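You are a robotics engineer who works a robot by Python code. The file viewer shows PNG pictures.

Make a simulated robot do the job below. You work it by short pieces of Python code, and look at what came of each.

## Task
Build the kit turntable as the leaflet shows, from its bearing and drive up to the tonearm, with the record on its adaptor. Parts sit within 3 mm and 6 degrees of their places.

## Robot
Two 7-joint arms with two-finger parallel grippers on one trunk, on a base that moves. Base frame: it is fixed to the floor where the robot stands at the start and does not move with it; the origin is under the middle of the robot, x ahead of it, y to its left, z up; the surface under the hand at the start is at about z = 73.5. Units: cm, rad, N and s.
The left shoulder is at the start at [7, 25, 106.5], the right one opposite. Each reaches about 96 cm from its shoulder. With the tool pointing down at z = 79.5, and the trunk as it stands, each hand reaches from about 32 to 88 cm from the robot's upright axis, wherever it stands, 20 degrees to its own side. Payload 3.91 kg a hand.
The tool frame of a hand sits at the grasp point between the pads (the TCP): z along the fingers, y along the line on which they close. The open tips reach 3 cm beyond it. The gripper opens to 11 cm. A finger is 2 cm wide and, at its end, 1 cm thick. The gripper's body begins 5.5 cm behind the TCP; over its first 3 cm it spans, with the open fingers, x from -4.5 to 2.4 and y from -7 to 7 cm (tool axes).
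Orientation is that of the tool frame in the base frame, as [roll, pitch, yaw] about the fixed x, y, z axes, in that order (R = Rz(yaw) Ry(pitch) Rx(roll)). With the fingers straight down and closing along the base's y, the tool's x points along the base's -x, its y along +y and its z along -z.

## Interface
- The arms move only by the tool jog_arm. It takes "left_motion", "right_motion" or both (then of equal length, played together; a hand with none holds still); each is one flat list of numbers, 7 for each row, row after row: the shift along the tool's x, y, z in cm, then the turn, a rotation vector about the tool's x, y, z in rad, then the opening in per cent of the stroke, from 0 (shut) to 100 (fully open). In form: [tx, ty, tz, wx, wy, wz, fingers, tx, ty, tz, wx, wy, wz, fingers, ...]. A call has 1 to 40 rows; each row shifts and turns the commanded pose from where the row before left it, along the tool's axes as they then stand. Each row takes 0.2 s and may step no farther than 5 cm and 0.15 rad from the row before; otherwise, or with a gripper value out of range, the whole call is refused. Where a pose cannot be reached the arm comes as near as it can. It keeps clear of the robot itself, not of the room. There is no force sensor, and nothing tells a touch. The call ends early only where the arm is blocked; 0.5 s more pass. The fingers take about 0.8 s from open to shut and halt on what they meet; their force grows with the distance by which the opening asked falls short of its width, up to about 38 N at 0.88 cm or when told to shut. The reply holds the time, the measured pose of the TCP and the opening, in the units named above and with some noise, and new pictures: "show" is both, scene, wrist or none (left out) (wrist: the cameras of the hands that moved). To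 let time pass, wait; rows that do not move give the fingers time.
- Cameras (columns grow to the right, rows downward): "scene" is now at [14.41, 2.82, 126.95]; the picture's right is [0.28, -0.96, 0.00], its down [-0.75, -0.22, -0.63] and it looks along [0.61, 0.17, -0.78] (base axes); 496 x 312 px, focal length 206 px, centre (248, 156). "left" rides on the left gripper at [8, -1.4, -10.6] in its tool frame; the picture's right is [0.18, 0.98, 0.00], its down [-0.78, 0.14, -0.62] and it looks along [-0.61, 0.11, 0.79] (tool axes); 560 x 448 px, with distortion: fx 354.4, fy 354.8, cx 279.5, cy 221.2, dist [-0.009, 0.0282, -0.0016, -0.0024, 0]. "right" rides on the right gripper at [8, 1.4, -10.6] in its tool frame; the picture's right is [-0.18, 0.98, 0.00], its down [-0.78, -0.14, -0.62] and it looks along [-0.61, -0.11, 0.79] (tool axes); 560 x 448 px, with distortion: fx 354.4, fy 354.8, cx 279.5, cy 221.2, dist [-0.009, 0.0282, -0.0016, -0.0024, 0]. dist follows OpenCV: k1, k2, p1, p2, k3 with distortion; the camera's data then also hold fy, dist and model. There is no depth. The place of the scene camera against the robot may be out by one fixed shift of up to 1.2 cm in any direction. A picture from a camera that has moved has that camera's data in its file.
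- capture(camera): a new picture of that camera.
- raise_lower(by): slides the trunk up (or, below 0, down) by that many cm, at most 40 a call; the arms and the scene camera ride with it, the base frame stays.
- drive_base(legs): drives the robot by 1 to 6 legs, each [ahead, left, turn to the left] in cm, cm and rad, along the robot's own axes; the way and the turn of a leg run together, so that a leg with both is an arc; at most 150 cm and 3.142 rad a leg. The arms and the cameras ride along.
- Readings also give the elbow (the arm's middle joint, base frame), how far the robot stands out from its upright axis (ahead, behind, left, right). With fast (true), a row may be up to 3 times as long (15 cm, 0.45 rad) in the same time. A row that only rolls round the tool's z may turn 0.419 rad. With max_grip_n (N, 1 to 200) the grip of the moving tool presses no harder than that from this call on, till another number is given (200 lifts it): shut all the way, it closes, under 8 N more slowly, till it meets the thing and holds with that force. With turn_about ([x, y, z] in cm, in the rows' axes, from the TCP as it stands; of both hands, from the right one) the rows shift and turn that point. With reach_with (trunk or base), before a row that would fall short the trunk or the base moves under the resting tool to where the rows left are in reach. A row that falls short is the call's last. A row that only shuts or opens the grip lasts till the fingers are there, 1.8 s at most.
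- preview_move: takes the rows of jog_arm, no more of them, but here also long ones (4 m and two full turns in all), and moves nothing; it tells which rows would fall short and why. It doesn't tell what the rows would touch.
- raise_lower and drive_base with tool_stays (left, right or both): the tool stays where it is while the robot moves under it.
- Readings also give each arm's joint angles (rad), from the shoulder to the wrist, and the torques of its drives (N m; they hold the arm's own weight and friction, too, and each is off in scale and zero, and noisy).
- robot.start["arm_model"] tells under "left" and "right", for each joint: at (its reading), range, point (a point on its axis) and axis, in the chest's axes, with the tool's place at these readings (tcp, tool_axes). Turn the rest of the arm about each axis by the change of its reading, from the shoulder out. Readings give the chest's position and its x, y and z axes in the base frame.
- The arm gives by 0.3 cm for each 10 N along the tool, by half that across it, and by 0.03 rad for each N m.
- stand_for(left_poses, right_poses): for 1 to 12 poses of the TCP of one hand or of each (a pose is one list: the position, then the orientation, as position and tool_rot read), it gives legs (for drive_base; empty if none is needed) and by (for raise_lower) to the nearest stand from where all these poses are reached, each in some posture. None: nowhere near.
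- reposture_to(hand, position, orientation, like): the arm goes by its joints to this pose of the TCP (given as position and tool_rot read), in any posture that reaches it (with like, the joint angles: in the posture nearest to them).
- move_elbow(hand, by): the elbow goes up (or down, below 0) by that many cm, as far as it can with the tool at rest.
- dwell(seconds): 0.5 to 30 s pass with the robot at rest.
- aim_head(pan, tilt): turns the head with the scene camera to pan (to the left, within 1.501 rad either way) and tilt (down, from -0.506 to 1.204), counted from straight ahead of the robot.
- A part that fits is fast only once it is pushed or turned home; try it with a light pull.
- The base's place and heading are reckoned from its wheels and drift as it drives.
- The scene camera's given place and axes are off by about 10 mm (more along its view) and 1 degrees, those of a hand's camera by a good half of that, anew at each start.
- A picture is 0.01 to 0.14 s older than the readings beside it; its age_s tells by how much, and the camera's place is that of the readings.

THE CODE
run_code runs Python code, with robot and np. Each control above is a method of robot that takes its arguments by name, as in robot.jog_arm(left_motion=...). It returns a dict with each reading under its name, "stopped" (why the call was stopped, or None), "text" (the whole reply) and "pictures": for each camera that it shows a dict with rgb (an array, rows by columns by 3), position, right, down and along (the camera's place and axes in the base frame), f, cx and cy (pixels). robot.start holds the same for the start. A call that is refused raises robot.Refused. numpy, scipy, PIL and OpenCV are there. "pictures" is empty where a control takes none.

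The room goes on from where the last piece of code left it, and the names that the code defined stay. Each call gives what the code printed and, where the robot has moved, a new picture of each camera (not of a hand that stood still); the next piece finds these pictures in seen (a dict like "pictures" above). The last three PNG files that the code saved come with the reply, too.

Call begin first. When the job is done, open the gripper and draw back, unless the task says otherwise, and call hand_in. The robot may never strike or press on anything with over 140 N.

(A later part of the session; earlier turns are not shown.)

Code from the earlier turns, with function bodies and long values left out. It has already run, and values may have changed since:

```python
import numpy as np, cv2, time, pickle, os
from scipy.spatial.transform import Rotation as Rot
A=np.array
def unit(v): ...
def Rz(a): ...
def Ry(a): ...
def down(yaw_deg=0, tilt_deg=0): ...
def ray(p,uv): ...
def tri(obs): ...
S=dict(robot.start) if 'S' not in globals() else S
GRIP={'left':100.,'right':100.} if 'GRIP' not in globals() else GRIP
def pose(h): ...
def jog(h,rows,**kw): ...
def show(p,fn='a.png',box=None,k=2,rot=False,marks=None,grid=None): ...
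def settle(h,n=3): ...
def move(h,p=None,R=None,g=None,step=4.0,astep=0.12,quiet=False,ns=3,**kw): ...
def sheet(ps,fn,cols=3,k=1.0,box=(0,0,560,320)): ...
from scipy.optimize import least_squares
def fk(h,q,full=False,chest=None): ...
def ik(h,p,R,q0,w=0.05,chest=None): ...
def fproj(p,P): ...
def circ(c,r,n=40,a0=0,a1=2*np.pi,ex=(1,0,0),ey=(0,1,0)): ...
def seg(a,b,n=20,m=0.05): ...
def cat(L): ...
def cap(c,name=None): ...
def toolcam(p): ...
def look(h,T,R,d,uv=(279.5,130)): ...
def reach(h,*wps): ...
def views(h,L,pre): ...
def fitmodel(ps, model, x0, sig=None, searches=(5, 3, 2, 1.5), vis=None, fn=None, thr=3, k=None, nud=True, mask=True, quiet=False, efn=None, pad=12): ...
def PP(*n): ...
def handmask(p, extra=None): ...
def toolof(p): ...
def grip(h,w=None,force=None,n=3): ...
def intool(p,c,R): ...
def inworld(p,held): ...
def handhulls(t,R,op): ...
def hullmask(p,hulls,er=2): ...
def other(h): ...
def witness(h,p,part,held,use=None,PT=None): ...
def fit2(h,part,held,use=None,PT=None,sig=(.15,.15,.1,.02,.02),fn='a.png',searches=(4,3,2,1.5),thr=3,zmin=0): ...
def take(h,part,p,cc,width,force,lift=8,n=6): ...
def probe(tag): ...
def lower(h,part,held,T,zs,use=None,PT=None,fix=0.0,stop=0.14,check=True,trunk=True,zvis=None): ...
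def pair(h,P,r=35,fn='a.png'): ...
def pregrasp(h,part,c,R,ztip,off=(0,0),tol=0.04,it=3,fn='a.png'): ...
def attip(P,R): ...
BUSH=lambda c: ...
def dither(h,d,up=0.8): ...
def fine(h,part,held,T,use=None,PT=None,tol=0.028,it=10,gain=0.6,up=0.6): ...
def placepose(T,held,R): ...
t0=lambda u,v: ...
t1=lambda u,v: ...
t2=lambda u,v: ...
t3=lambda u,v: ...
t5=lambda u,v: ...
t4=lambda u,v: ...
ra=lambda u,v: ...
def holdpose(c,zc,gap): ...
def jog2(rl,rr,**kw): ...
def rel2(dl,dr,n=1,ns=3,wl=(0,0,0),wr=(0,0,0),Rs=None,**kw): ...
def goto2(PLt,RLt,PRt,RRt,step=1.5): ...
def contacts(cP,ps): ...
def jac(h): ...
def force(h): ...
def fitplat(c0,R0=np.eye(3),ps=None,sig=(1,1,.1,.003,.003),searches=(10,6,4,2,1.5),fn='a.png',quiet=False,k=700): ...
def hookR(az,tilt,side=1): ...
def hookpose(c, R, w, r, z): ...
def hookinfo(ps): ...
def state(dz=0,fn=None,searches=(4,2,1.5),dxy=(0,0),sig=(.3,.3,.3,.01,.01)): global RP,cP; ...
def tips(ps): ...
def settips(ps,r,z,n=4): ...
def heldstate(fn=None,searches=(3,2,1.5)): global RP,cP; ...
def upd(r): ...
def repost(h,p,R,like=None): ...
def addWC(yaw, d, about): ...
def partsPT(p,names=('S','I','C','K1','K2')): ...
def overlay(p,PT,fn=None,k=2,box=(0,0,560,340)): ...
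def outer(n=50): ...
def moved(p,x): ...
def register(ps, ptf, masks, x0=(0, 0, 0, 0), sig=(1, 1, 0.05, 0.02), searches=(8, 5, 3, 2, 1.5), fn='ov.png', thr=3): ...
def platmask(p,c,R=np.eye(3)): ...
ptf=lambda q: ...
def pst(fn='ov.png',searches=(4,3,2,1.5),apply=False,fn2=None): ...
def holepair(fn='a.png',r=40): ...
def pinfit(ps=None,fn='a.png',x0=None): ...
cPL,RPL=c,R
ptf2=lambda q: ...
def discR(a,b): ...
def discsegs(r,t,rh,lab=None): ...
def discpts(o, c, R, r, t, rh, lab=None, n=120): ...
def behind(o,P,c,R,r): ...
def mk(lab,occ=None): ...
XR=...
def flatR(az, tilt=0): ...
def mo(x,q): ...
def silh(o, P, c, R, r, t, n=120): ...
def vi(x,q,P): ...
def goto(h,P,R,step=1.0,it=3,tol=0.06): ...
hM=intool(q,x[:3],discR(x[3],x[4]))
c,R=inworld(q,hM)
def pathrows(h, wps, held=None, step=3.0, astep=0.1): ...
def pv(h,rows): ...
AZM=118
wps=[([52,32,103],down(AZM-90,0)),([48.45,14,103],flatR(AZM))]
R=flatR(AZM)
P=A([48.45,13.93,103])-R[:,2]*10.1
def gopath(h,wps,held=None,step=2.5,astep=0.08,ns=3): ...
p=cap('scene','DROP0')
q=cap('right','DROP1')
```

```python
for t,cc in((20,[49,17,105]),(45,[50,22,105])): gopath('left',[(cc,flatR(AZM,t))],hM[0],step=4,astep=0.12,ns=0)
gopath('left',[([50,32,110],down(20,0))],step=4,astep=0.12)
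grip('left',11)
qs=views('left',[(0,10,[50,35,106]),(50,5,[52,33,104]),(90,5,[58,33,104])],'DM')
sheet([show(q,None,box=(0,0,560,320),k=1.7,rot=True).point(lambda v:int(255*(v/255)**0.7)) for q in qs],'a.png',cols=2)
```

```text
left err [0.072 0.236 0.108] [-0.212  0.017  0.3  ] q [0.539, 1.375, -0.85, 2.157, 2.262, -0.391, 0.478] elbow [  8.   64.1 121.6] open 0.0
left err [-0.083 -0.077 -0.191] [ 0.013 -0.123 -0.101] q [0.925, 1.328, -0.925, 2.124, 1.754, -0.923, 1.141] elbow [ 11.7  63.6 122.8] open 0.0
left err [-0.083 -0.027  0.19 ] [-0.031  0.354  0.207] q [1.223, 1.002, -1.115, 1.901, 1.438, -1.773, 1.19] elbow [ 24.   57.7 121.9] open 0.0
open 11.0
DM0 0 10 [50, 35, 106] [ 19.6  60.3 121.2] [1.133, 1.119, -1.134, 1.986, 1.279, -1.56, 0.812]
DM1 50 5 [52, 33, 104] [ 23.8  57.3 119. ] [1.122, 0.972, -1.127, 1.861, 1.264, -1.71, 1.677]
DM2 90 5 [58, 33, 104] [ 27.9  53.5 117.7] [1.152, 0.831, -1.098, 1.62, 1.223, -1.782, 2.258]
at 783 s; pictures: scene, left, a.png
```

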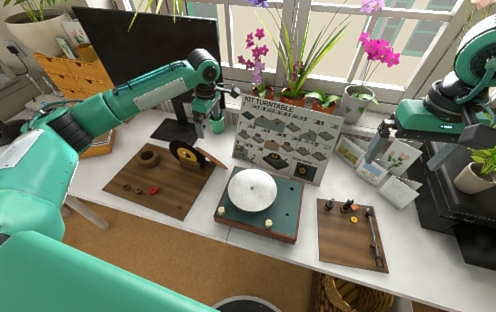

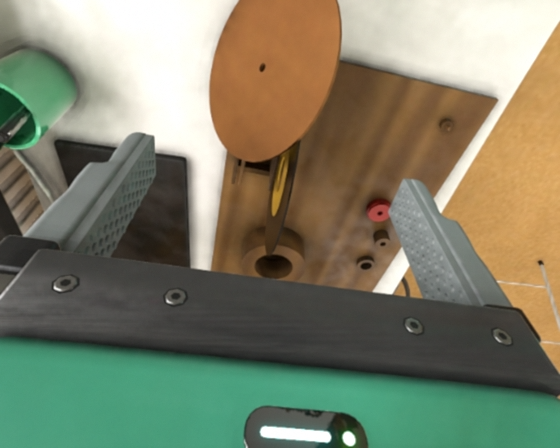

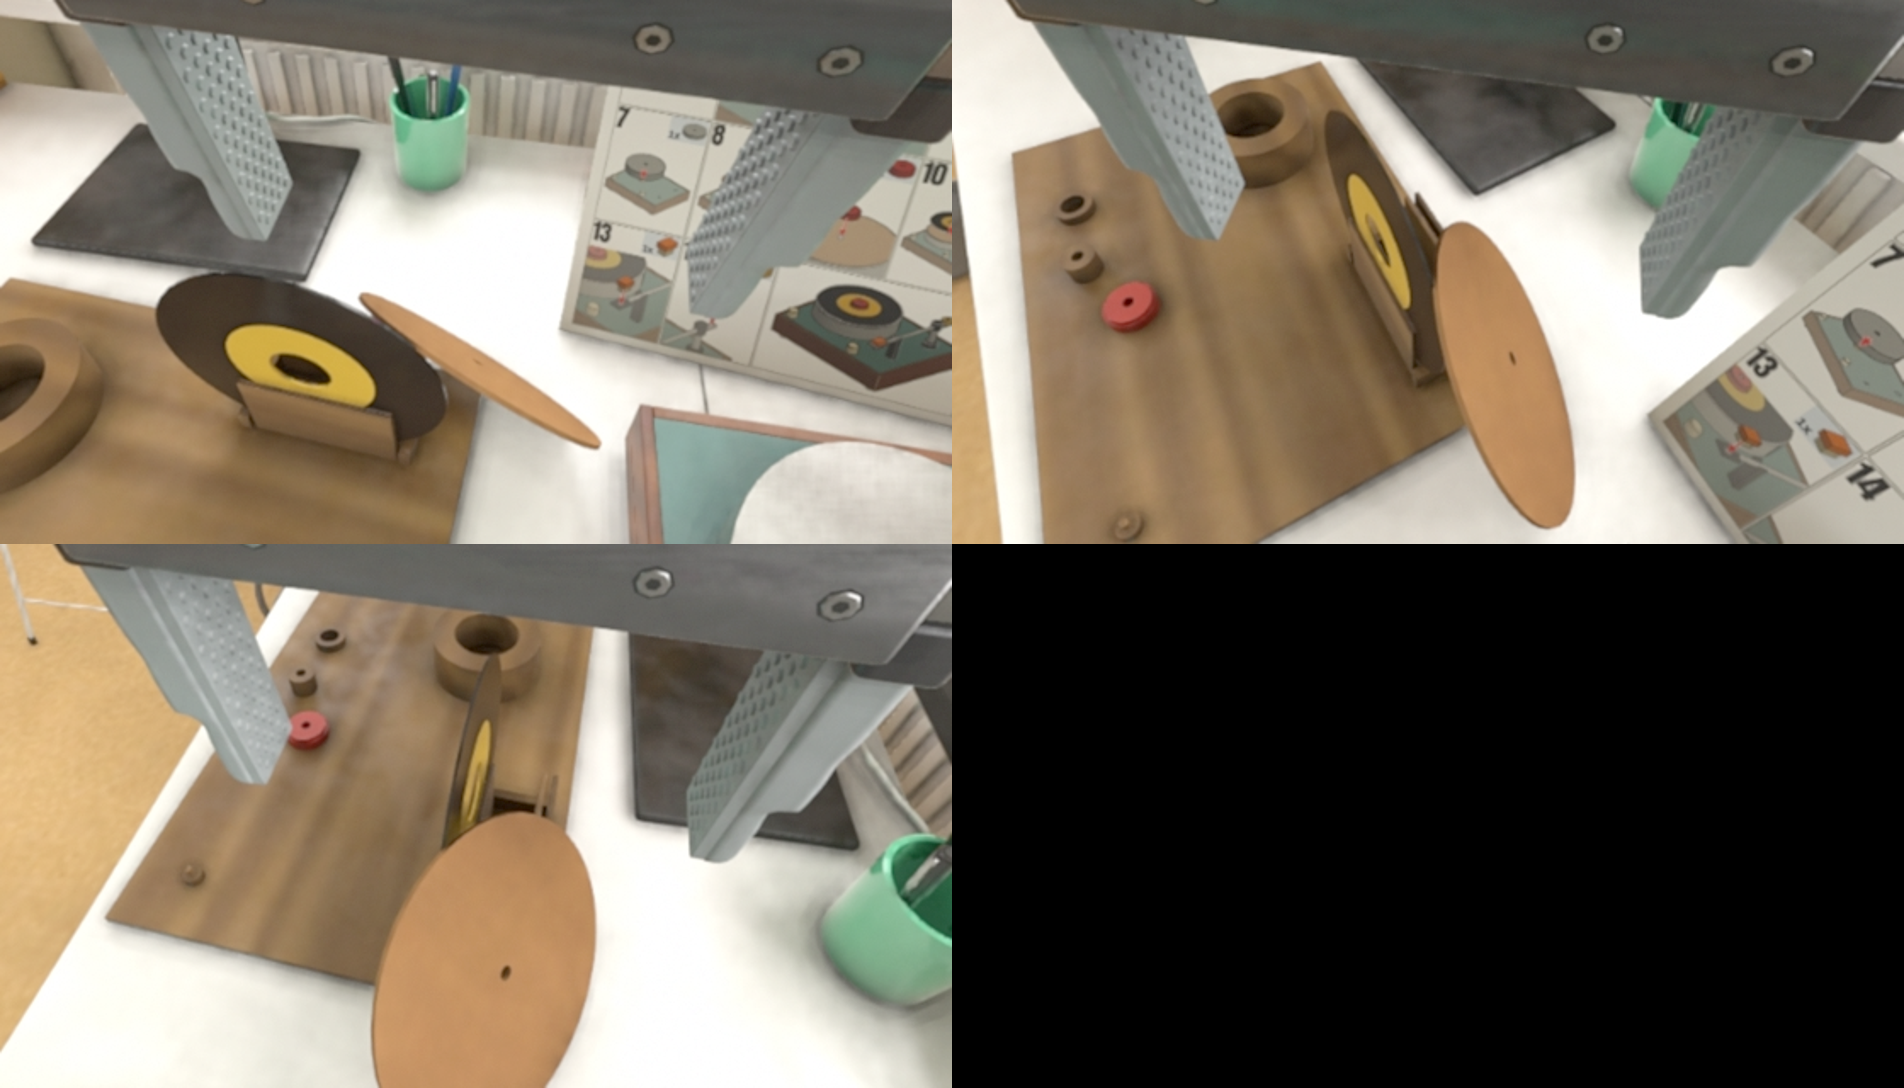

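```python
qs=PP('DM0','DM1','DM2')
for q in qs: q['mask']=handmask(q)
Hc,e=tri([(qs[0],(560-478/1.7,320-363/1.7)),(qs[1],(560-(1512-952)/1.7,320-358/1.7)),(qs[2],(262.3,67.5))]);print(Hc,e)
# normal from rim points in the third view
uvs=[(240,0),(219,40),(209,90),(215,130),(235,156),(260,162),(290,148),(322,110),(338,60),(340,20)]
def fn_(a):
    n=Rz(a[0])@Ry(a[1])@[0,0,1];out=[]
    for uv in uvs:
        o,d=ray(qs[2],uv);P=o+d*((Hc-o)@n)/(d@n);out.append(np.linalg.norm(P-Hc)-8.55)
    return out
best=min((least_squares(fn_,[a,0.8]) for a in(-1.5,-0.8,0,1.5)),key=lambda s:s.cost);print(best.x,best.fun)
src='''
def nR(n):
    n=unit(n);x=unit(np.cross([0,1,0] if abs(n[1])<0.9 else [1,0,0],n));return np.c_[x,np.cross(n,x),n]
def silh(o,P,c,R,n=120):
    ol=(o-c)@R;Q=(P-c)@R;out=((ol[:2]-Q[:,:2])*Q[:,:2]).sum(1)>0;v=np.ones(len(P),bool);v[:n]=~out[:n];v[n:2*n]=out[n:2*n];return v
MAT=(8.55,0.3,0.40,None);REC=(8.72,0.19,1.88,4.52)
def fitdisc(ps,D,c0,R0,sig=(.3,.3,.3,.05,.05),searches=(6,4,3,2,1.5),vis2=None,fn=None,k=500,nud=True,quiet=False,thr=3):
    c0=A(c0,float);RR=lambda x:R0@Rot.from_rotvec([x[3],x[4],0]).as_matrix()
    mo=lambda x,q:discpts(q['position'],c0+x[:3],RR(x),*D)[:2]
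    def vi(x,q,P):
        v=silh(q['position'],P,c0+x[:3],RR(x));return v if vis2 is None else v&vis2(q,P)
    for q in ps:
        if 'mask' not in q: q['mask']=handmask(q)
    x,im=fitmodel(ps,mo,np.zeros(5),sig,searches,vi,fn,k=k,nud=nud,quiet=quiet,thr=thr);return c0+x[:3],RR(x)
'''
open('lib19.py','w').write(src);exec(src)
n=Rz(best.x[0])@Ry(best.x[1])@[0,0,1]
cM,RM=fitdisc(qs,MAT,Hc-0.15*n,nR(n),fn='a.png',k=600);print(cM,RM[:,2])
cR,RR0=fitdisc(qs,REC,XR[:3],discR(XR[3],XR[4]),vis2=lambda q,P:(P[:,2]>80.3)&~behind(q['position'],P,cM,RM,8.6),fn='b.png');print(cR,RR0[:,2])
```

```text
[59.549 35.952 81.013] [0.063 0.054 0.114]
[-0.434  1.011] [-0.133 -0.132 -0.075 -0.095 -0.105  0.023  0.088  0.278  0.158  0.156]
fit [ 0.024 -0.055 -0.048  0.001  0.006] sd [0.015 0.015 0.028 0.001 0.001] rms 0.46 n [152, 145, 115]
[59.458 35.95  80.886] [ 0.772 -0.358  0.526]
fit [-0.101  0.059 -0.113 -0.001 -0.018] sd [0.015 0.022 0.028 0.001 0.001] rms 0.53 n [131, 122, 111]
[55.888 45.785 83.017] [ 0.999 -0.027  0.018]
at 783 s; pictures: a.png, b.png
```

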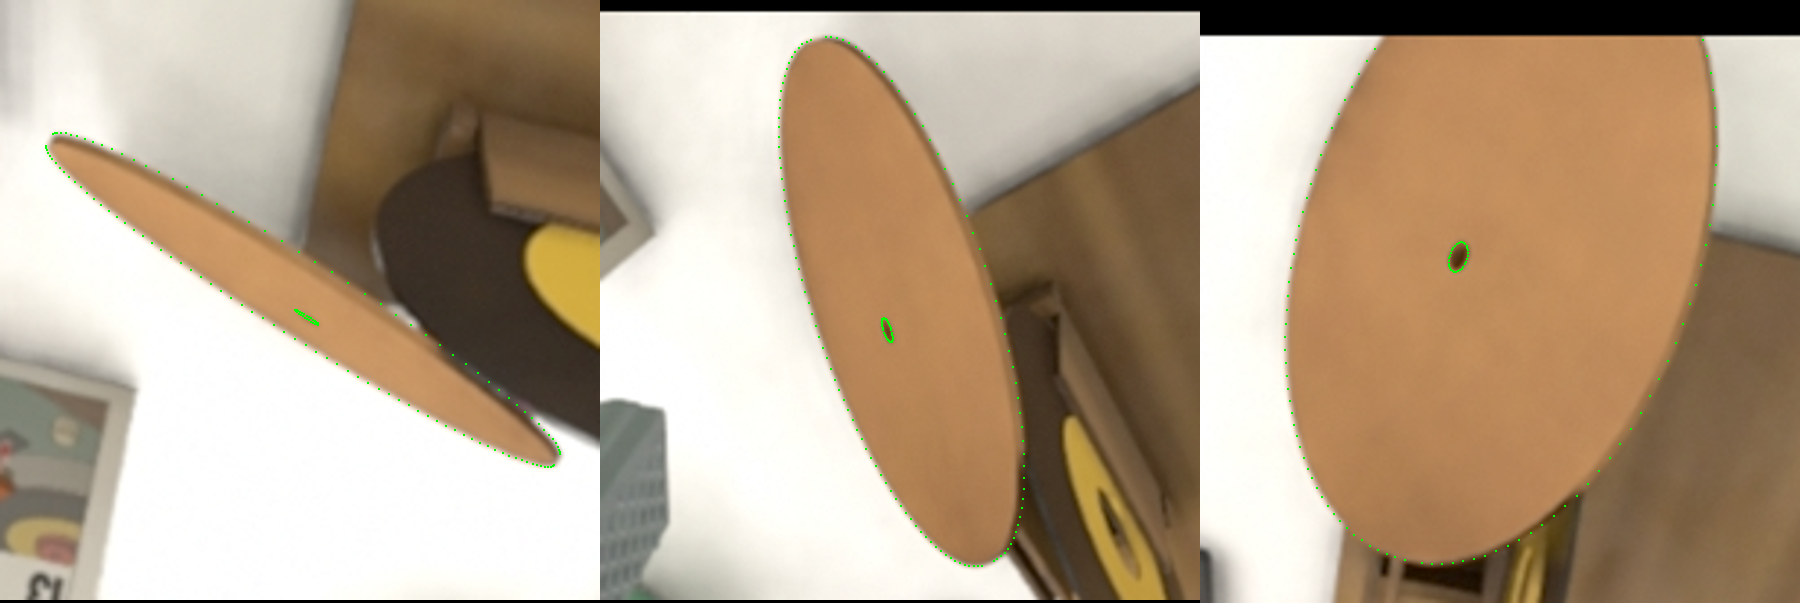

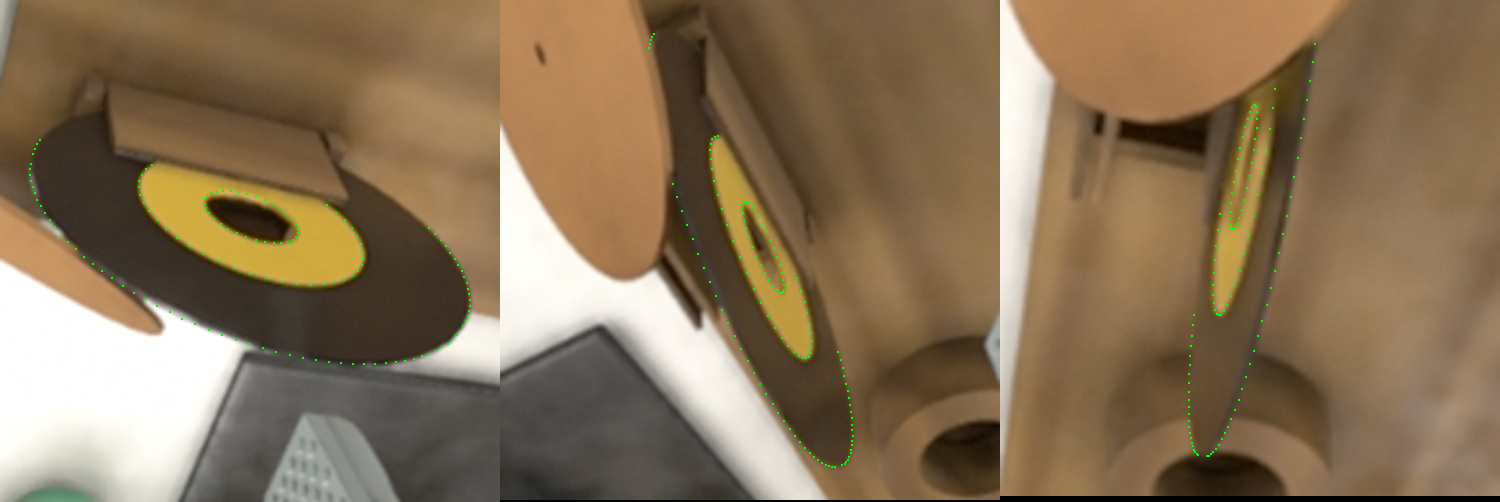

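```python
nM=RM[:,2];uM=unit(A([0,0,1.])-nM*nM[2]);vM=np.cross(uM,nM);vM=vM if vM[1]<0 else -vM;print(uM,vM)
def boxpts(x,y,z,n=(3,3,8)):
    return A(np.meshgrid(*[np.linspace(a[0],a[1],k) for a,k in zip((x,y,z),n)])).reshape(3,-1).T
def handpts(op):
    o=op/2;L=[]
    for s in(-1,1):
        L+=[boxpts((-1,1),(s*o,s*(o+1.05)),(0.6,3)),boxpts((-1.1,1.1),(s*o,s*(o+2.0)),(-2,0.6)),boxpts((-1.1,1.1),(s*o,s*(o+2.8)),(-5.5,-2))]
    L+=[boxpts((-4.5,2.4),(-7,7),(-12,-5.5),(5,9,5)),boxpts((3,11),(-4,4),(-14,-8),(5,5,4)),boxpts((-4.5,4.5),(-4.5,4.5),(-23,-12),(4,4,5))]
    return np.vstack(L)
def dcyl(P,c,R,r,z0,z1):
    Q=(P-c)@R;return np.hypot(np.maximum(np.hypot(Q[:,0],Q[:,1])-r,0),np.maximum(np.maximum(z0-Q[:,2],Q[:,2]-z1),0)).min()
def mpose(th,ov):
    d=np.cos(np.radians(th))*uM+np.sin(np.radians(th))*vM;z=-d;y=-nM;R=np.c_[np.cross(y,z),y,z];return cM+d*(8.55-ov+3),R
for th in(25,30,35,40):
    P,R=mpose(th,3.3);H=P+handpts(1.8)@R.T;qq,e=ik('left',P,R,[1.6,0.9,-1.6,1.8,1.7,-1.3,2.0],chest=A(S['chest position'])-[0,0,14])
    print(th,P,'rec %.2f plat %.2f'%(dcyl(H,cR,RR0,8.72,-.1,.1),dcyl(H,cPL,np.eye(3),9,0,3.4)),qq,'%.3f'%e)
Rw=down(80,15);Pw=look('right',cM+[-2,-2,4],Rw,40,uv=(290,130));print(Pw,reach('right',([50,-5,112],down(45,5)),(Pw+[0,0,14],Rw)))
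```

```text
[-0.477  0.221  0.851] [-0.42  -0.907  0.   ]
25 [54.424 34.44  87.245] rec 0.81 plat 3.96 [ 1.38   1.108 -1.704  2.062  0.639 -1.209  2.462] 0.000
30 [54.314 33.787 86.963] rec 1.22 plat 2.29 [ 1.38   1.061 -1.732  2.072  0.558 -1.31   2.537] 0.000
35 [54.244 33.151 86.634] rec 1.62 plat 0.72 [ 1.384  1.008 -1.769  2.072  0.492 -1.411  2.604] 0.000
40 [54.213 32.536 86.261] rec 2.01 plat 0.00 [ 1.392  0.951 -1.813  2.062  0.44  -1.509  2.666] 0.000
PREVIEW right hand would fall short: row 8, 9 (row 8: joint 7 at its end (1 is at the shoulder); short by 2.5 cm and 0.052 rad; another posture of the arm reaches the last pose; with reach_with the robot looks for a place from which the rows are in reach)
[ 54.585  18.874 108.789] False
at 783 s; pictures: scene
```

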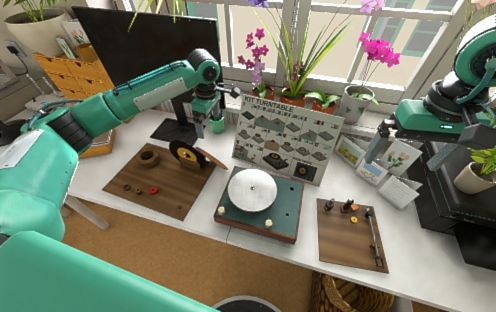

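```python
Pg,Rg=mpose(27,3.3)
move('left',[48,33,118],down(70,5),quiet=True)
upd(robot.raise_lower(by=-14.0))
Rw=down(52,28);Pw=look('right',cM+[0,0,2],Rw,42,uv=(370,125));print(Pw)
if reach('right',(Pw,Rw)): move('right',Pw,Rw)
Pp=Pg-Rg[:,2]*9
if reach('left',(Pp,Rg),(Pg,Rg)):
    move('left',Pp,Rg,g=1.8/11*100,step=2.5,astep=0.08);goto('left',Pg-Rg[:,2]*4.5,Rg)
print(S['left_joint angles'],S['left_elbow'],S['right_joint angles'])
ql,qr=cap('left'),cap('right')
c,R=fitdisc([ql],MAT,cM,RM,sig=(.1,.1,.1,.01,.01),searches=(4,3,2,1.5),fn='a.png',nud=False);print(intool(ql,c,R))
```

```text
[ 52.663  13.315 102.894]
right at [ 52.878  13.451 102.84 ] err [-0.215 -0.136  0.054] [0.175 0.158 0.474] open 11.01
left at [48.652 32.225 94.09 ] err [ 0.18   0.018 -0.131] [-0.2    0.035  0.471] open 1.77
left err [-0.026 -0.03  -0.124] [-0.275  0.16   0.225]
[1.216, 1.121, -1.449, 2.185, 0.613, -1.405, 2.423] [ 19.9  60.4 108.2] [1.838, 0.176, -1.745, 1.663, -1.616, 1.016, -2.491]
fit [ 0.01   0.073 -0.041 -0.001 -0.001] sd [0.048 0.059 0.047 0.002 0.001] rms 0.65 n [94]
(array([ 0.061,  0.157, 12.874]), array([[ 0.23 , -0.973, -0.006],
       [ 0.001,  0.007, -1.   ],
       [ 0.973,  0.23 ,  0.003]]))
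at 798 s; pictures: scene, right, left, a.png
```

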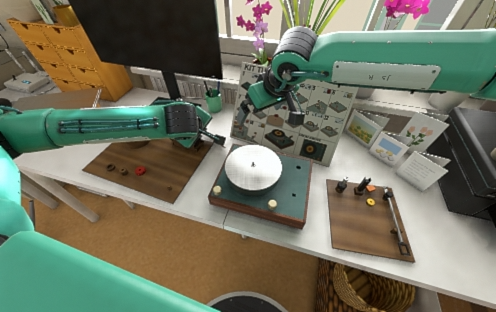

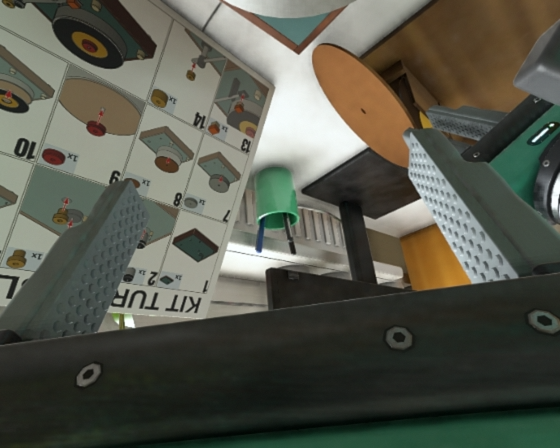

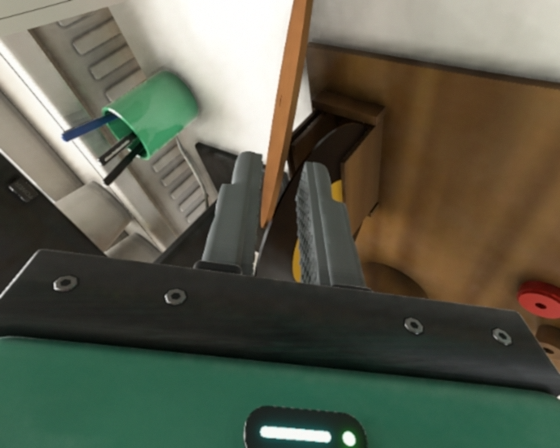

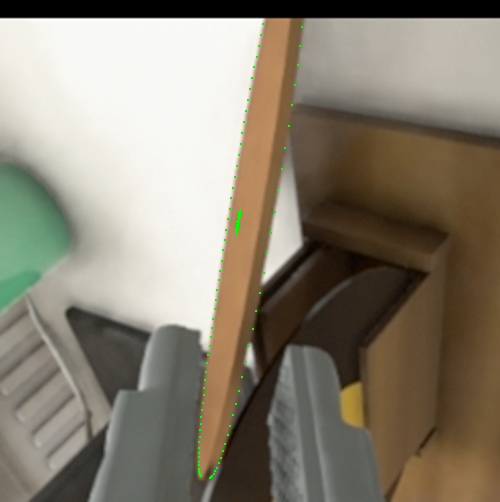

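```python
goto('left',Pg,Rg,step=0.8,it=2)
ql,qr=cap('left'),cap('right')
def rmask(qr,ql):
    t,R=toolof(ql);hl=handhulls(t,R,ql['open'])+[t+boxpts((3,11),(-4.5,4.5),(-14,-7.5),(2,2,2))@R.T];return handmask(qr)&hullmask(qr,hl)
qr['mask']=rmask(qr,ql)
c,R=fitdisc([ql,qr],MAT,cM,RM,sig=(.1,.1,.1,.01,.01),searches=(4,3,2,1.5),fn='a.png',nud=True);hM=intool(ql,c,R);print(hM)
```

```text
left err [-0.065 -0.044  0.12 ] [-0.054 -0.258 -0.082]
fit [ 0.019 -0.049 -0.115  0.    -0.001] sd [0.033 0.041 0.046 0.001 0.001] rms 0.43 n [82, 101]
(array([ 0.089, -0.04 ,  8.198]), array([[ 0.228, -0.974, -0.   ],
       [-0.005, -0.001, -1.   ],
       [ 0.974,  0.228, -0.005]]))
at 800 s; pictures: scene, left, a.png
```

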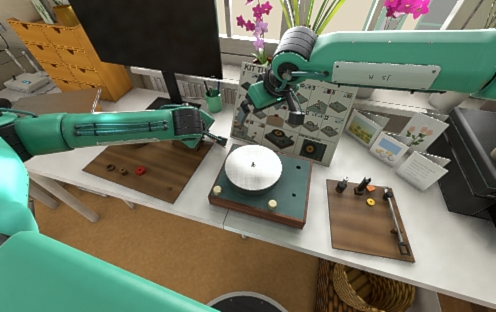

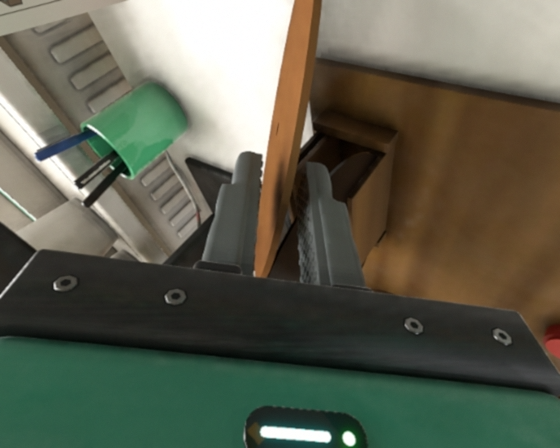

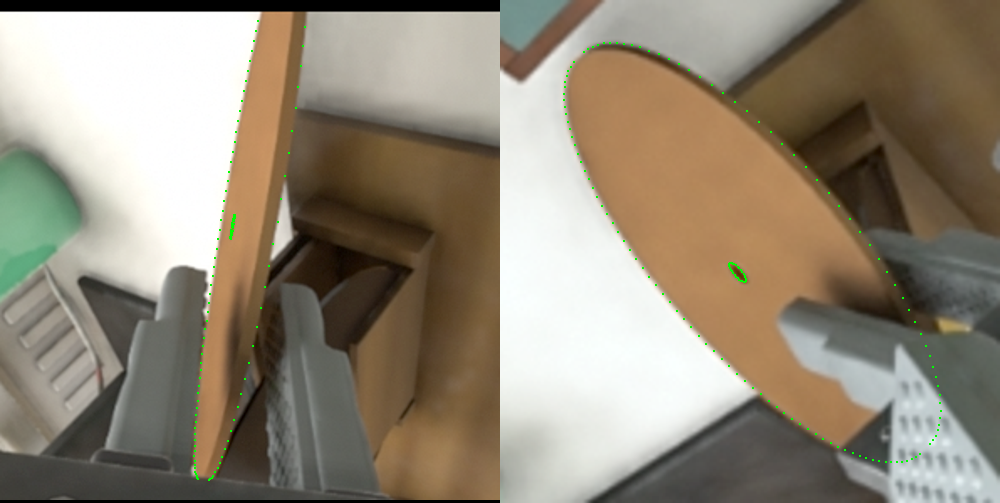

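```python
def held2(D,hM,fn=None,sig=(.5,.1,.5,.02,.02),searches=(6,4,3,2,1.5),pics=None,vis2=None):
    ql,qr=(cap('left'),cap('right')) if pics is None else pics;qr['mask']=rmask(qr,ql);c,R=inworld(ql,hM)
    c,R=fitdisc([ql,qr],D,c,R,sig=(.4,.4,.4,.02,.02),searches=searches,fn=fn,quiet=True,vis2=vis2);h=intool(ql,c,R)
    print('t %.1f'%S['t'],'held',h[0],'n',h[1][:,2],'open',ql['open'],'world',c);return h
grip('left',1.0);grip('left',None,200,n=1)
hM=held2(MAT,hM)
upd(robot.raise_lower(by=0.5));hM=held2(MAT,hM)
for i in range(3):
    upd(robot.dwell(seconds=1.5));hM=held2(MAT,hM,'a.png')
```

```text
open 0.94
open 0.22
t 802.0 held [-0.095 -0.003  8.484] n [ 0.    -1.    -0.001] open 0.22 world [59.497 36.067 80.643]
t 802.9 held [0.101 0.005 8.074] n [-0.003 -1.     0.002] open 0.22 world [59.34  35.759 81.381]
t 804.4 held [ 0.125 -0.003  8.035] n [-0.003 -1.     0.002] open 0.22 world [59.308 35.718 81.417]
t 805.9 held [ 0.123 -0.001  8.044] n [-0.003 -1.     0.002] open 0.22 world [59.313 35.721 81.409]
t 807.4 held [ 0.121 -0.004  8.03 ] n [-0.003 -1.     0.002] open 0.22 world [59.307 35.72  81.422]
at 807 s; pictures: scene, right, left, a.png
```

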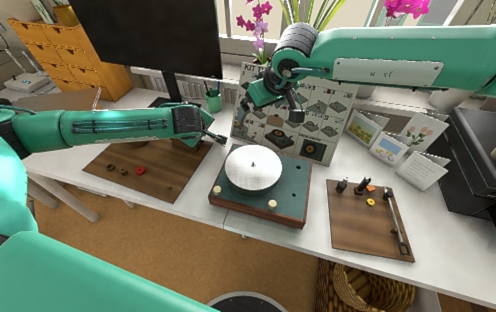

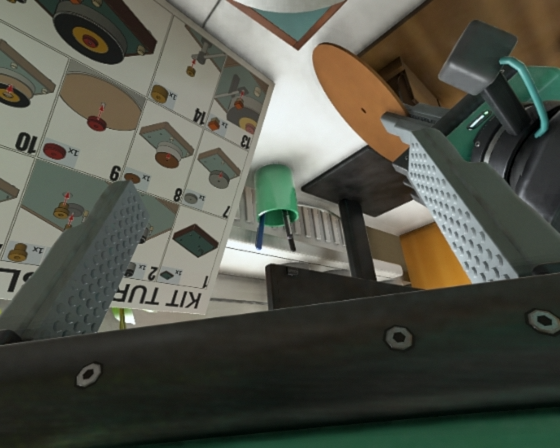

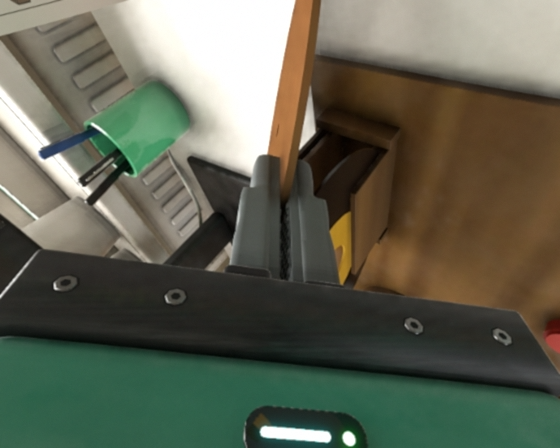

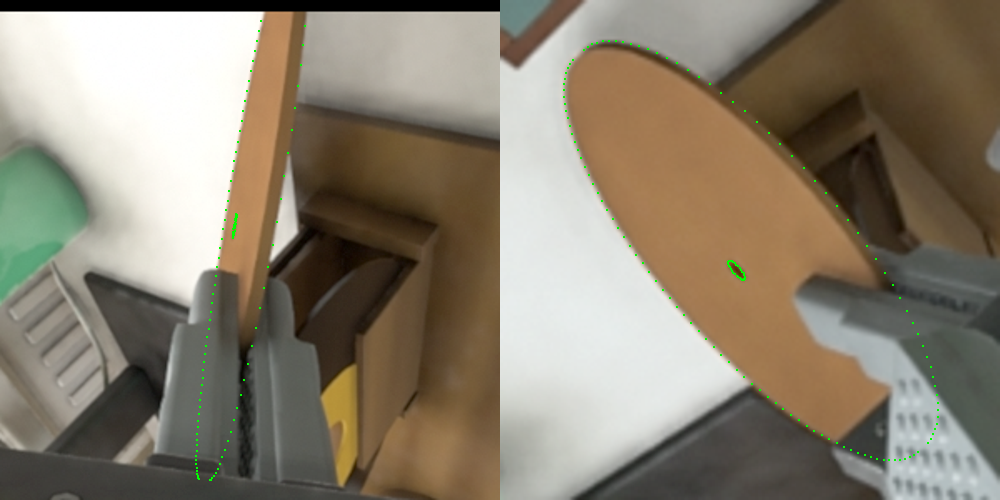

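```python
upd(robot.raise_lower(by=3.0));hM=held2(MAT,hM)
upd(robot.raise_lower(by=10.0));hM=held2(MAT,hM,'a.png')
hM=(A([0.09,0,8.2]),hM[1])
q0=A(S['left_joint angles']);print(q0,S['chest position'])
Rf=flatR(AZM);Pf=A([48.45,13.93,95])-Rf@hM[0]
q1,e=ik('left',Pf,Rf,[1.2,1.2,-1.9,2.1,1.0,0.6,1.7]);print(q1,e)
for s in np.linspace(0,1,11):
    P,R,pts=fk('left',q0+(q1-q0)*s,True);c=P+R@hM[0];n=R[:,1];H=P+handpts(0.3)@R.T
    M=c+circ([0,0,0],8.55,60,ex=R[:,0],ey=R[:,2])[0]
    print('%.1f'%s,c.round(1),'n',n.round(2),'low %.1f'%M[:,2].min(),'rec %.1f %.1f'%(dcyl(H,cR,RR0,8.72,-.1,.1),dcyl(M,cR,RR0,8.72,-.1,.1)),'hand low %.1f'%H[:,2].min(),'elbow',pts[3].round(0))
```

```text
t 808.4 held [0.132 0.009 8.04 ] n [-0.004 -1.     0.003] open 0.22 world [59.431 35.778 84.42 ]
t 810.2 held [0.142 0.009 8.102] n [-0.003 -1.     0.002] open 0.22 world [59.405 35.864 94.284]
[ 1.199  1.089 -1.487  2.075  0.586 -1.318  2.412] [ -4.529   0.392 127.66 ]
[ 1.128  1.129 -1.981  1.883  0.887  0.681  1.69 ] 4.2933127706394014e-05
0.0 [59.3 35.9 94.4] n [-0.77  0.36 -0.52] low 87.1 rec 9.2 7.5 hand low 97.4 elbow [ 21.  60. 120.]
0.1 [59.4 31.9 91.7] n [-0.72  0.44 -0.54] low 84.5 rec 9.0 7.4 hand low 94.8 elbow [ 21.  60. 120.]
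0.2 [58.9 28.1 89.5] n [-0.65  0.49 -0.58] low 82.6 rec 9.9 7.9 hand low 92.7 elbow [ 21.  60. 120.]
0.3 [57.9 24.4 88.1] n [-0.57  0.51 -0.64] low 81.5 rec 9.9 9.2 hand low 91.1 elbow [ 20.  60. 120.]
0.4 [56.7 21.1 87.4] n [-0.49  0.51 -0.7 ] low 81.3 rec 9.6 11.0 hand low 90.1 elbow [ 20.  60. 120.]
0.5 [55.3 18.2 87.4] n [-0.41  0.48 -0.78] low 81.9 rec 9.9 13.0 hand low 89.7 elbow [ 20.  60. 120.]
0.6 [53.8 15.9 88. ] n [-0.33  0.42 -0.85] low 83.4 rec 10.6 14.8 hand low 89.3 elbow [ 20.  60. 119.]
0.7 [52.4 14.3 89.2] n [-0.25  0.34 -0.91] low 85.6 rec 11.4 16.4 hand low 88.4 elbow [ 19.  60. 119.]
0.8 [51.  13.4 90.8] n [-0.17  0.23 -0.96] low 88.3 rec 12.0 17.5 hand low 87.9 elbow [ 19.  60. 119.]
0.9 [49.7 13.3 92.8] n [-0.09  0.12 -0.99] low 91.5 rec 12.5 18.2 hand low 87.8 elbow [ 19.  60. 119.]
1.0 [48.4 13.9 95. ] n [-0.  0. -1.] low 95.0 rec 12.9 18.4 hand low 88.0 elbow [ 19.  61. 119.]
at 810 s; pictures: scene, right, left, a.png
```

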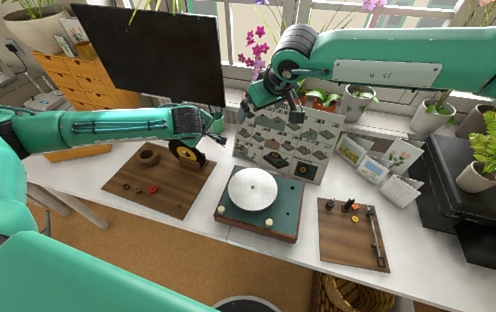

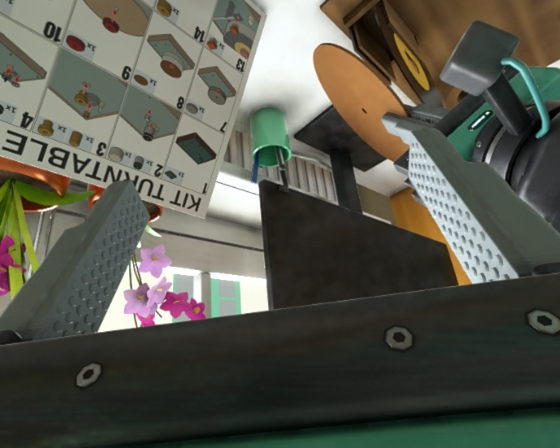

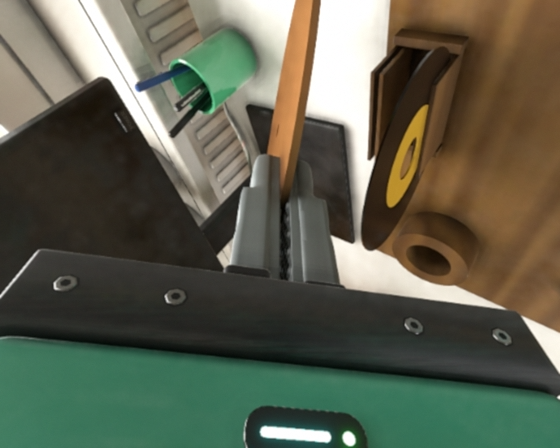

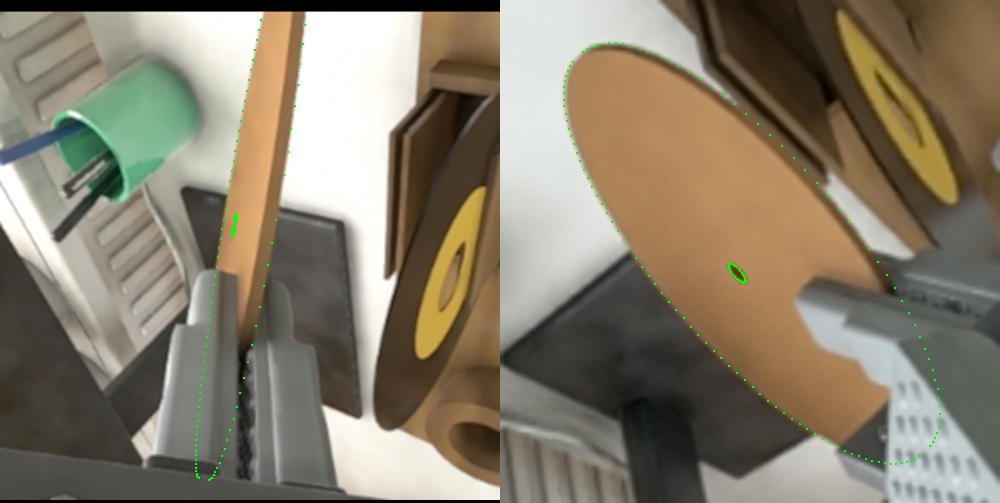

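```python
upd(robot.raise_lower(by=6.5))
Rw=down(50,8);Pw=look('right',[54,20,96],Rw,38,uv=(285,110));print(Pw)
if reach('right',(Pw,Rw)): move('right',Pw,Rw)
q0=A(S['left_joint angles']);ch0=A(S['chest position'])
off=pose('left')[0]-fk('left',q0,chest=ch0)[0];print(off)
def jstage(s0,s1,n=4):
    wps=[]
    for s in np.linspace(s0,s1,n+1)[1:]:
        P,R=fk('left',q0+(q1-q0)*s,chest=ch0);wps.append((P+off,R))
    gopath('left',wps,step=1.2,astep=0.04,ns=2)
h0=held2(MAT,hM)
for s0,s1 in((0,.15),(.15,.3),(.3,.45)):
    jstage(s0,s1);h=held2(MAT,hM,'a.png')
    if abs(h[0][2]-8.2)>0.4 or S['left_opening']<0.1: print('SLIP');break
```

```text
[ 47.648  12.925 120.903]
right at [ 47.385  12.663 121.06 ] err [ 0.263  0.262 -0.157] [-0.227 -0.149 -0.254] open 11.01
[ 0.277  0.14  -0.266]
t 812.8 held [-0.08   0.039  8.342] n [-0.003 -1.    -0.001] open 0.22 world [ 59.52   35.959 100.794]
left err [-0.019 -0.113  0.11 ] [ 0.026  0.187 -0.228] q [1.119, 1.094, -1.487, 2.049, 0.613, -1.031, 2.286] elbow [ 20.   59.8 125.9] open 0.22
t 814.9 held [ 0.031 -0.009  8.076] n [-0.001 -1.     0.002] open 0.22 world [59.316 30.119 97.02 ]
left err [-0.048  0.024  0.006] [-0.003 -0.368  0.026] q [1.093, 1.098, -1.531, 2.021, 0.688, -0.754, 2.15] elbow [ 19.9  59.9 125.3] open 0.22
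t 817.0 held [0.079 0.026 8.605] n [-0.006 -1.    -0.001] open 0.22 world [58.245 24.214 94.31 ]
SLIP
at 817 s; pictures: scene, right, left, a.png
```

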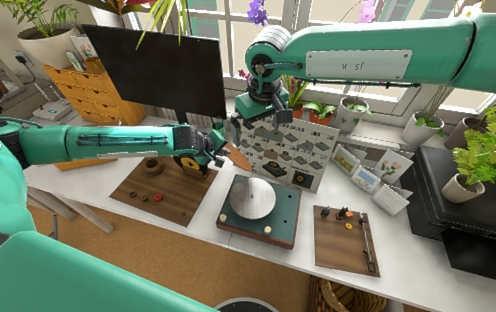

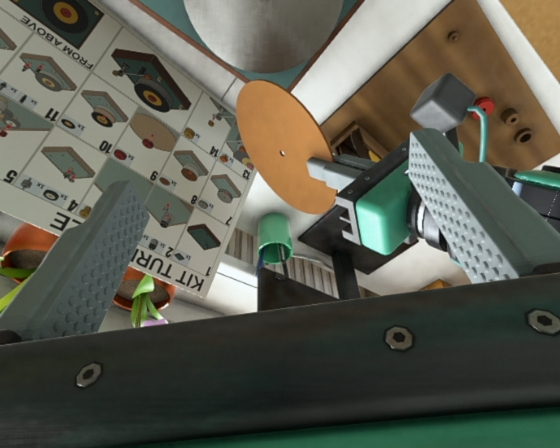

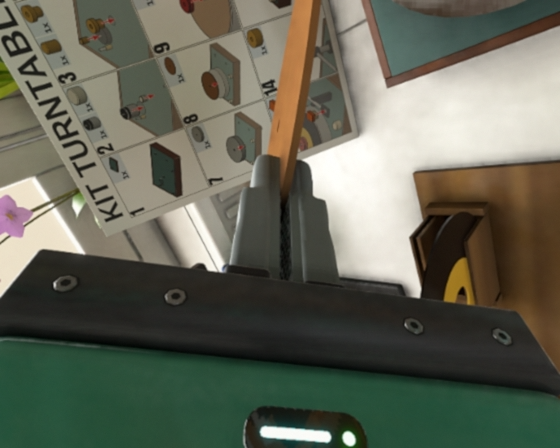

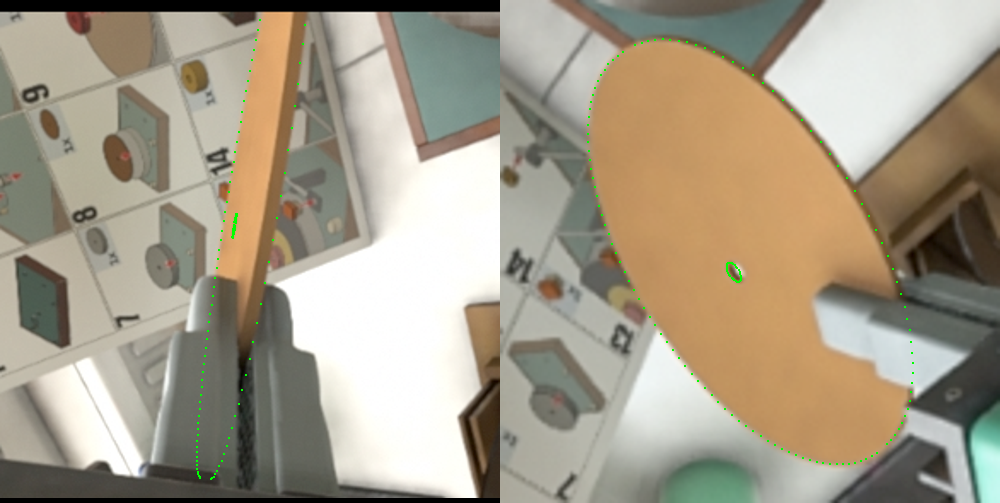

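```python
ql,qr=cap('left'),cap('right');qr['mask']=rmask(qr,ql);c,R=inworld(ql,hM)
c,R=fitdisc([qr],MAT,c,R,sig=(.4,.4,.4,.003,.003),nud=False,quiet=True)
t,Rt=toolof(ql)
def fingerov(qr,c,Rt,z0):
    o=c-Rt@[0.09,0,z0];L=[]
    for y in(-0.15,-1.15): L+=[seg(o+Rt@[-1,y,3],o+Rt@[1,y,3],12,0)]
    L+=[seg(o+Rt@[s,-0.15,3],o+Rt@[s,-0.15,-3],20,0) for s in(-1,1)]+[seg(o+Rt@[-1,-2,0.6],o+Rt@[1,-2,0.6],12,0)]
    u,v=fproj(qr,o+Rt@[0,0,3])[0];return overlay(qr,cat(L),k=8,box=(int(u-40),int(v-40),int(u+40),int(v+40)))
sheet([fingerov(qr,c,Rt,8.2),show(ql,None,box=(240,100,340,220),k=5.3),show(seen['left'],None,box=(240,100,340,220),k=5.3)],'a.png',cols=3)
```

```text
at 817 s; pictures: a.png
```

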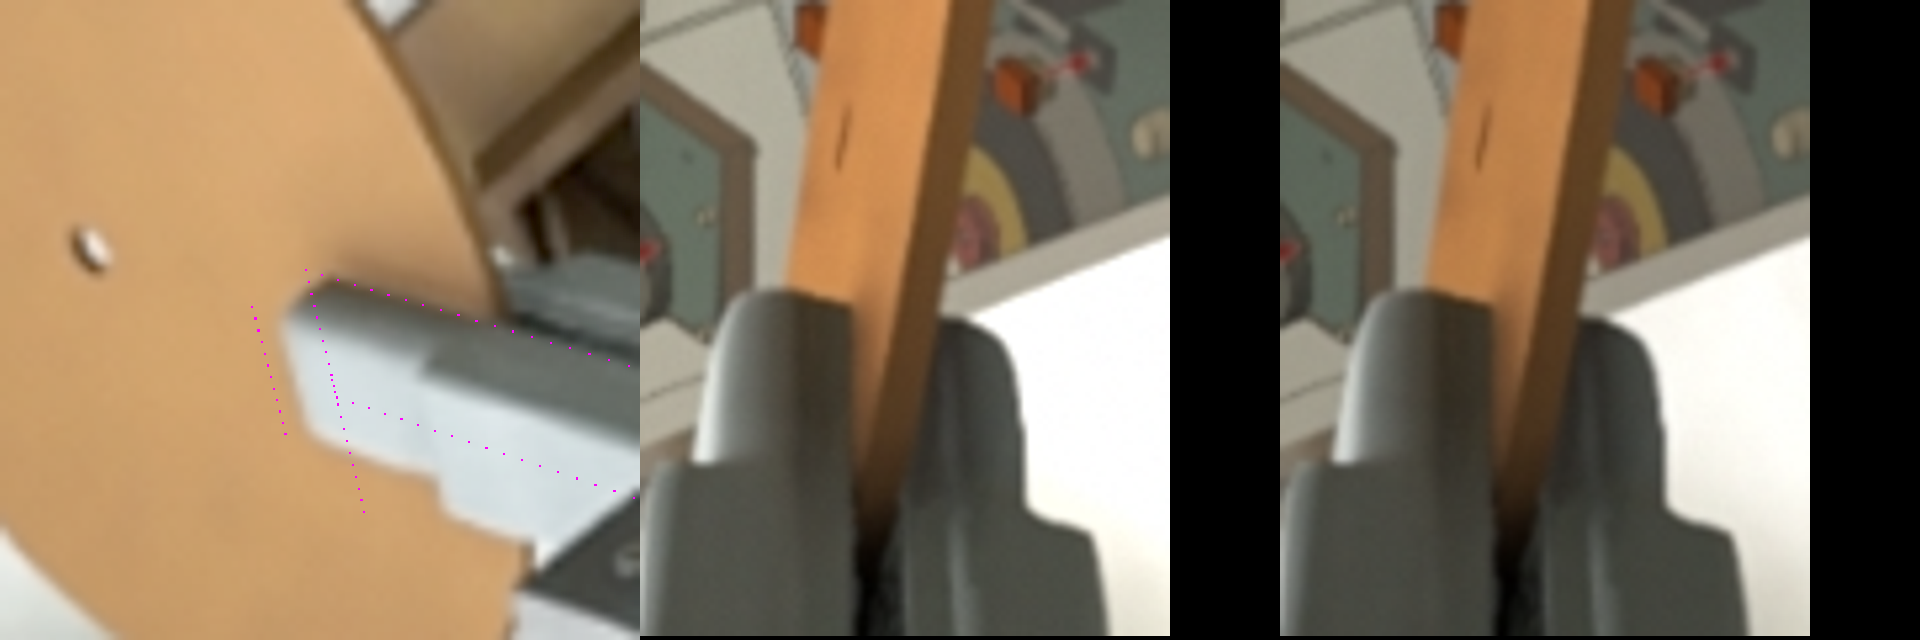

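```python
def holev(n=3):
    g=np.mean([cap('left')['rgb'].astype('f4')[...,0] for i in range(n)],0);w=g[108:146,272:286];bg=cv2.morphologyEx(g,cv2.MORPH_CLOSE,np.ones((1,5),'u1'))[108:146,272:286]
    d=np.maximum((bg-w)/bg-0.03,0);v,u=np.mgrid[108:146,272:286];return A([(d*u).sum(),(d*v).sum()])/d.sum()
tc=toolcam(ql)
for z in(8.0,8.2,8.6,9): print(z,fproj(tc,[0.09,-0.15,z]))
print(holev(),holev())
settle('left',2);print('after still call',holev(),S['left_opening'])
settle('left',10);print('after long still call',holev(),S['left_opening'])
```

```text
8.0 [[277.581 129.407]]
8.2 [[277.606 127.985]]
8.6 [[277.657 125.205]]
9 [[277.705 122.51 ]]
[277.359 124.499] [277.327 124.461]
after still call [277.389 124.524] 0.22
after long still call [277.278 124.393] 0.22
at 820 s; pictures: scene
```

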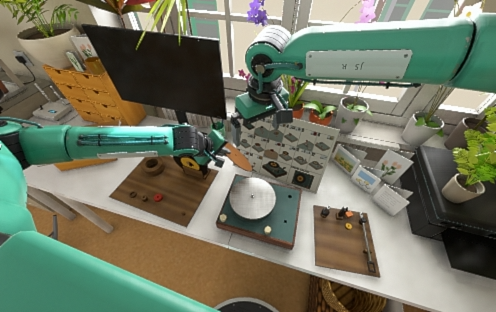

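```python
v0=holev()[1]
for s0,s1,n in((.3,.4,3),(.4,.5,10),(.5,.6,3)):
    jstage(s0,s1,n);v=holev();print(s1,n,v,'dv %.2f'%(v[1]-v0));d=v[1]-v0;v0=v[1]
    if abs(d)>4 or S['left_opening']<0.1: print('SLIP');break
h=held2(MAT,hM,'a.png')
```

```text
left err [ 0.104 -0.007 -0.074] [ 0.016 -0.333  0.178] q [1.059, 1.107, -1.548, 2.004, 0.744, -0.559, 2.044] elbow [ 18.9  60.1 124.9] open 0.22
0.4 3 [275.398 119.358] dv -4.90
SLIP
t 821.4 held [0.126 0.017 8.606] n [-0.008 -1.    -0.003] open 0.22 world [56.878 20.841 93.741]
at 821 s; pictures: scene, left, a.png
```

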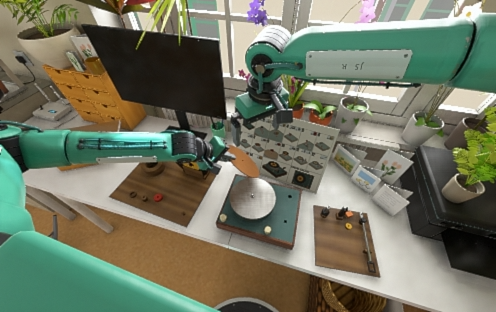

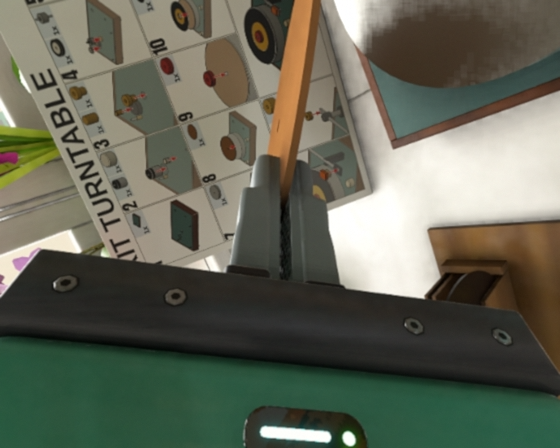

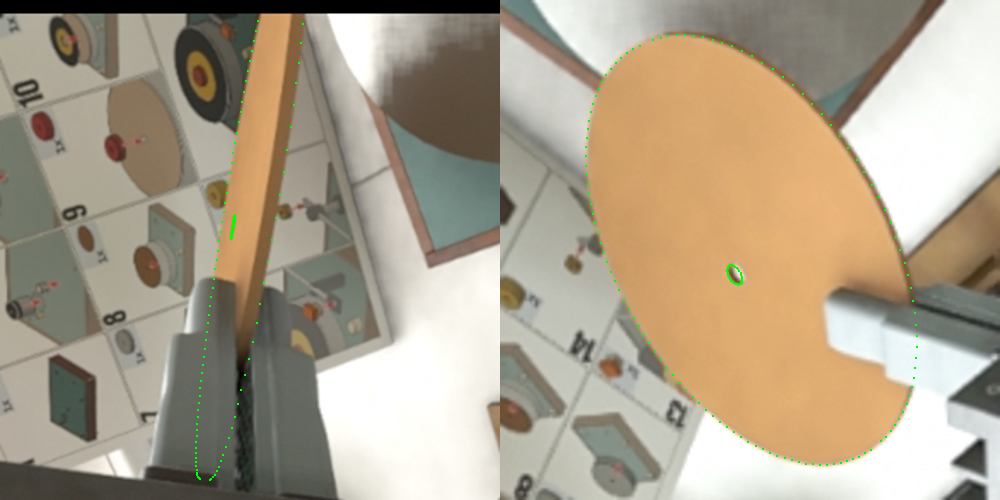

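```python
def holev(n=3,fn=None):
    g=np.mean([cap('left')['rgb'].astype('f4')[...,0] for i in range(n)],0);v=np.arange(100,146,0.5,dtype='f4');u=(278.3+(126-v)*0.14).astype('f4')
    s=lambda du:cv2.remap(g,(u+du)[None],v[None],cv2.INTER_CUBIC)[0]
    c=np.min([s(d) for d in(-1,-.5,0,.5,1)],0);b=(s(-2.5)+s(2.5))/2;d=(b-c)/b;k=d>d.max()*0.4;i=d.argmax();k&=np.abs(v-v[i])<10
    if fn: show(np.clip(g,0,255).astype('u1'),fn,box=(255,95,305,155),k=10,grid=10)
    return (d*k*v).sum()/(d*k).sum(),d.max()
print(holev(fn='a.png'),holev())
```

```text
Traceback (most recent call last):
  File "code135", line 7, in <module>
    print(holev(fn='a.png'),holev())
          ~~~~~^^^^^^^^^^^^
  File "code135", line 5, in holev
    if fn: show(np.clip(g,0,255).astype('u1'),fn,box=(255,95,305,155),k=10,grid=10)
           ~~~~^^^^^^^^^^^^^^^^^^^^^^^^^^^^^^^^^^^^^^^^^^^^^^^^^^^^^^^^^^^^^^^^^^^^
TypeError: color must be int or single-element tuple
at 821 s; pictures: none, as the robot has not moved
```

```python
print(holev(),holev());show(cap('left'),'a.png',box=(255,95,305,155),k=10,grid=10)
```

```text
(np.float32(125.75179), np.float32(0.21355852)) (np.float32(125.77727), np.float32(0.2137645))
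at 821 s; pictures: a.png
```

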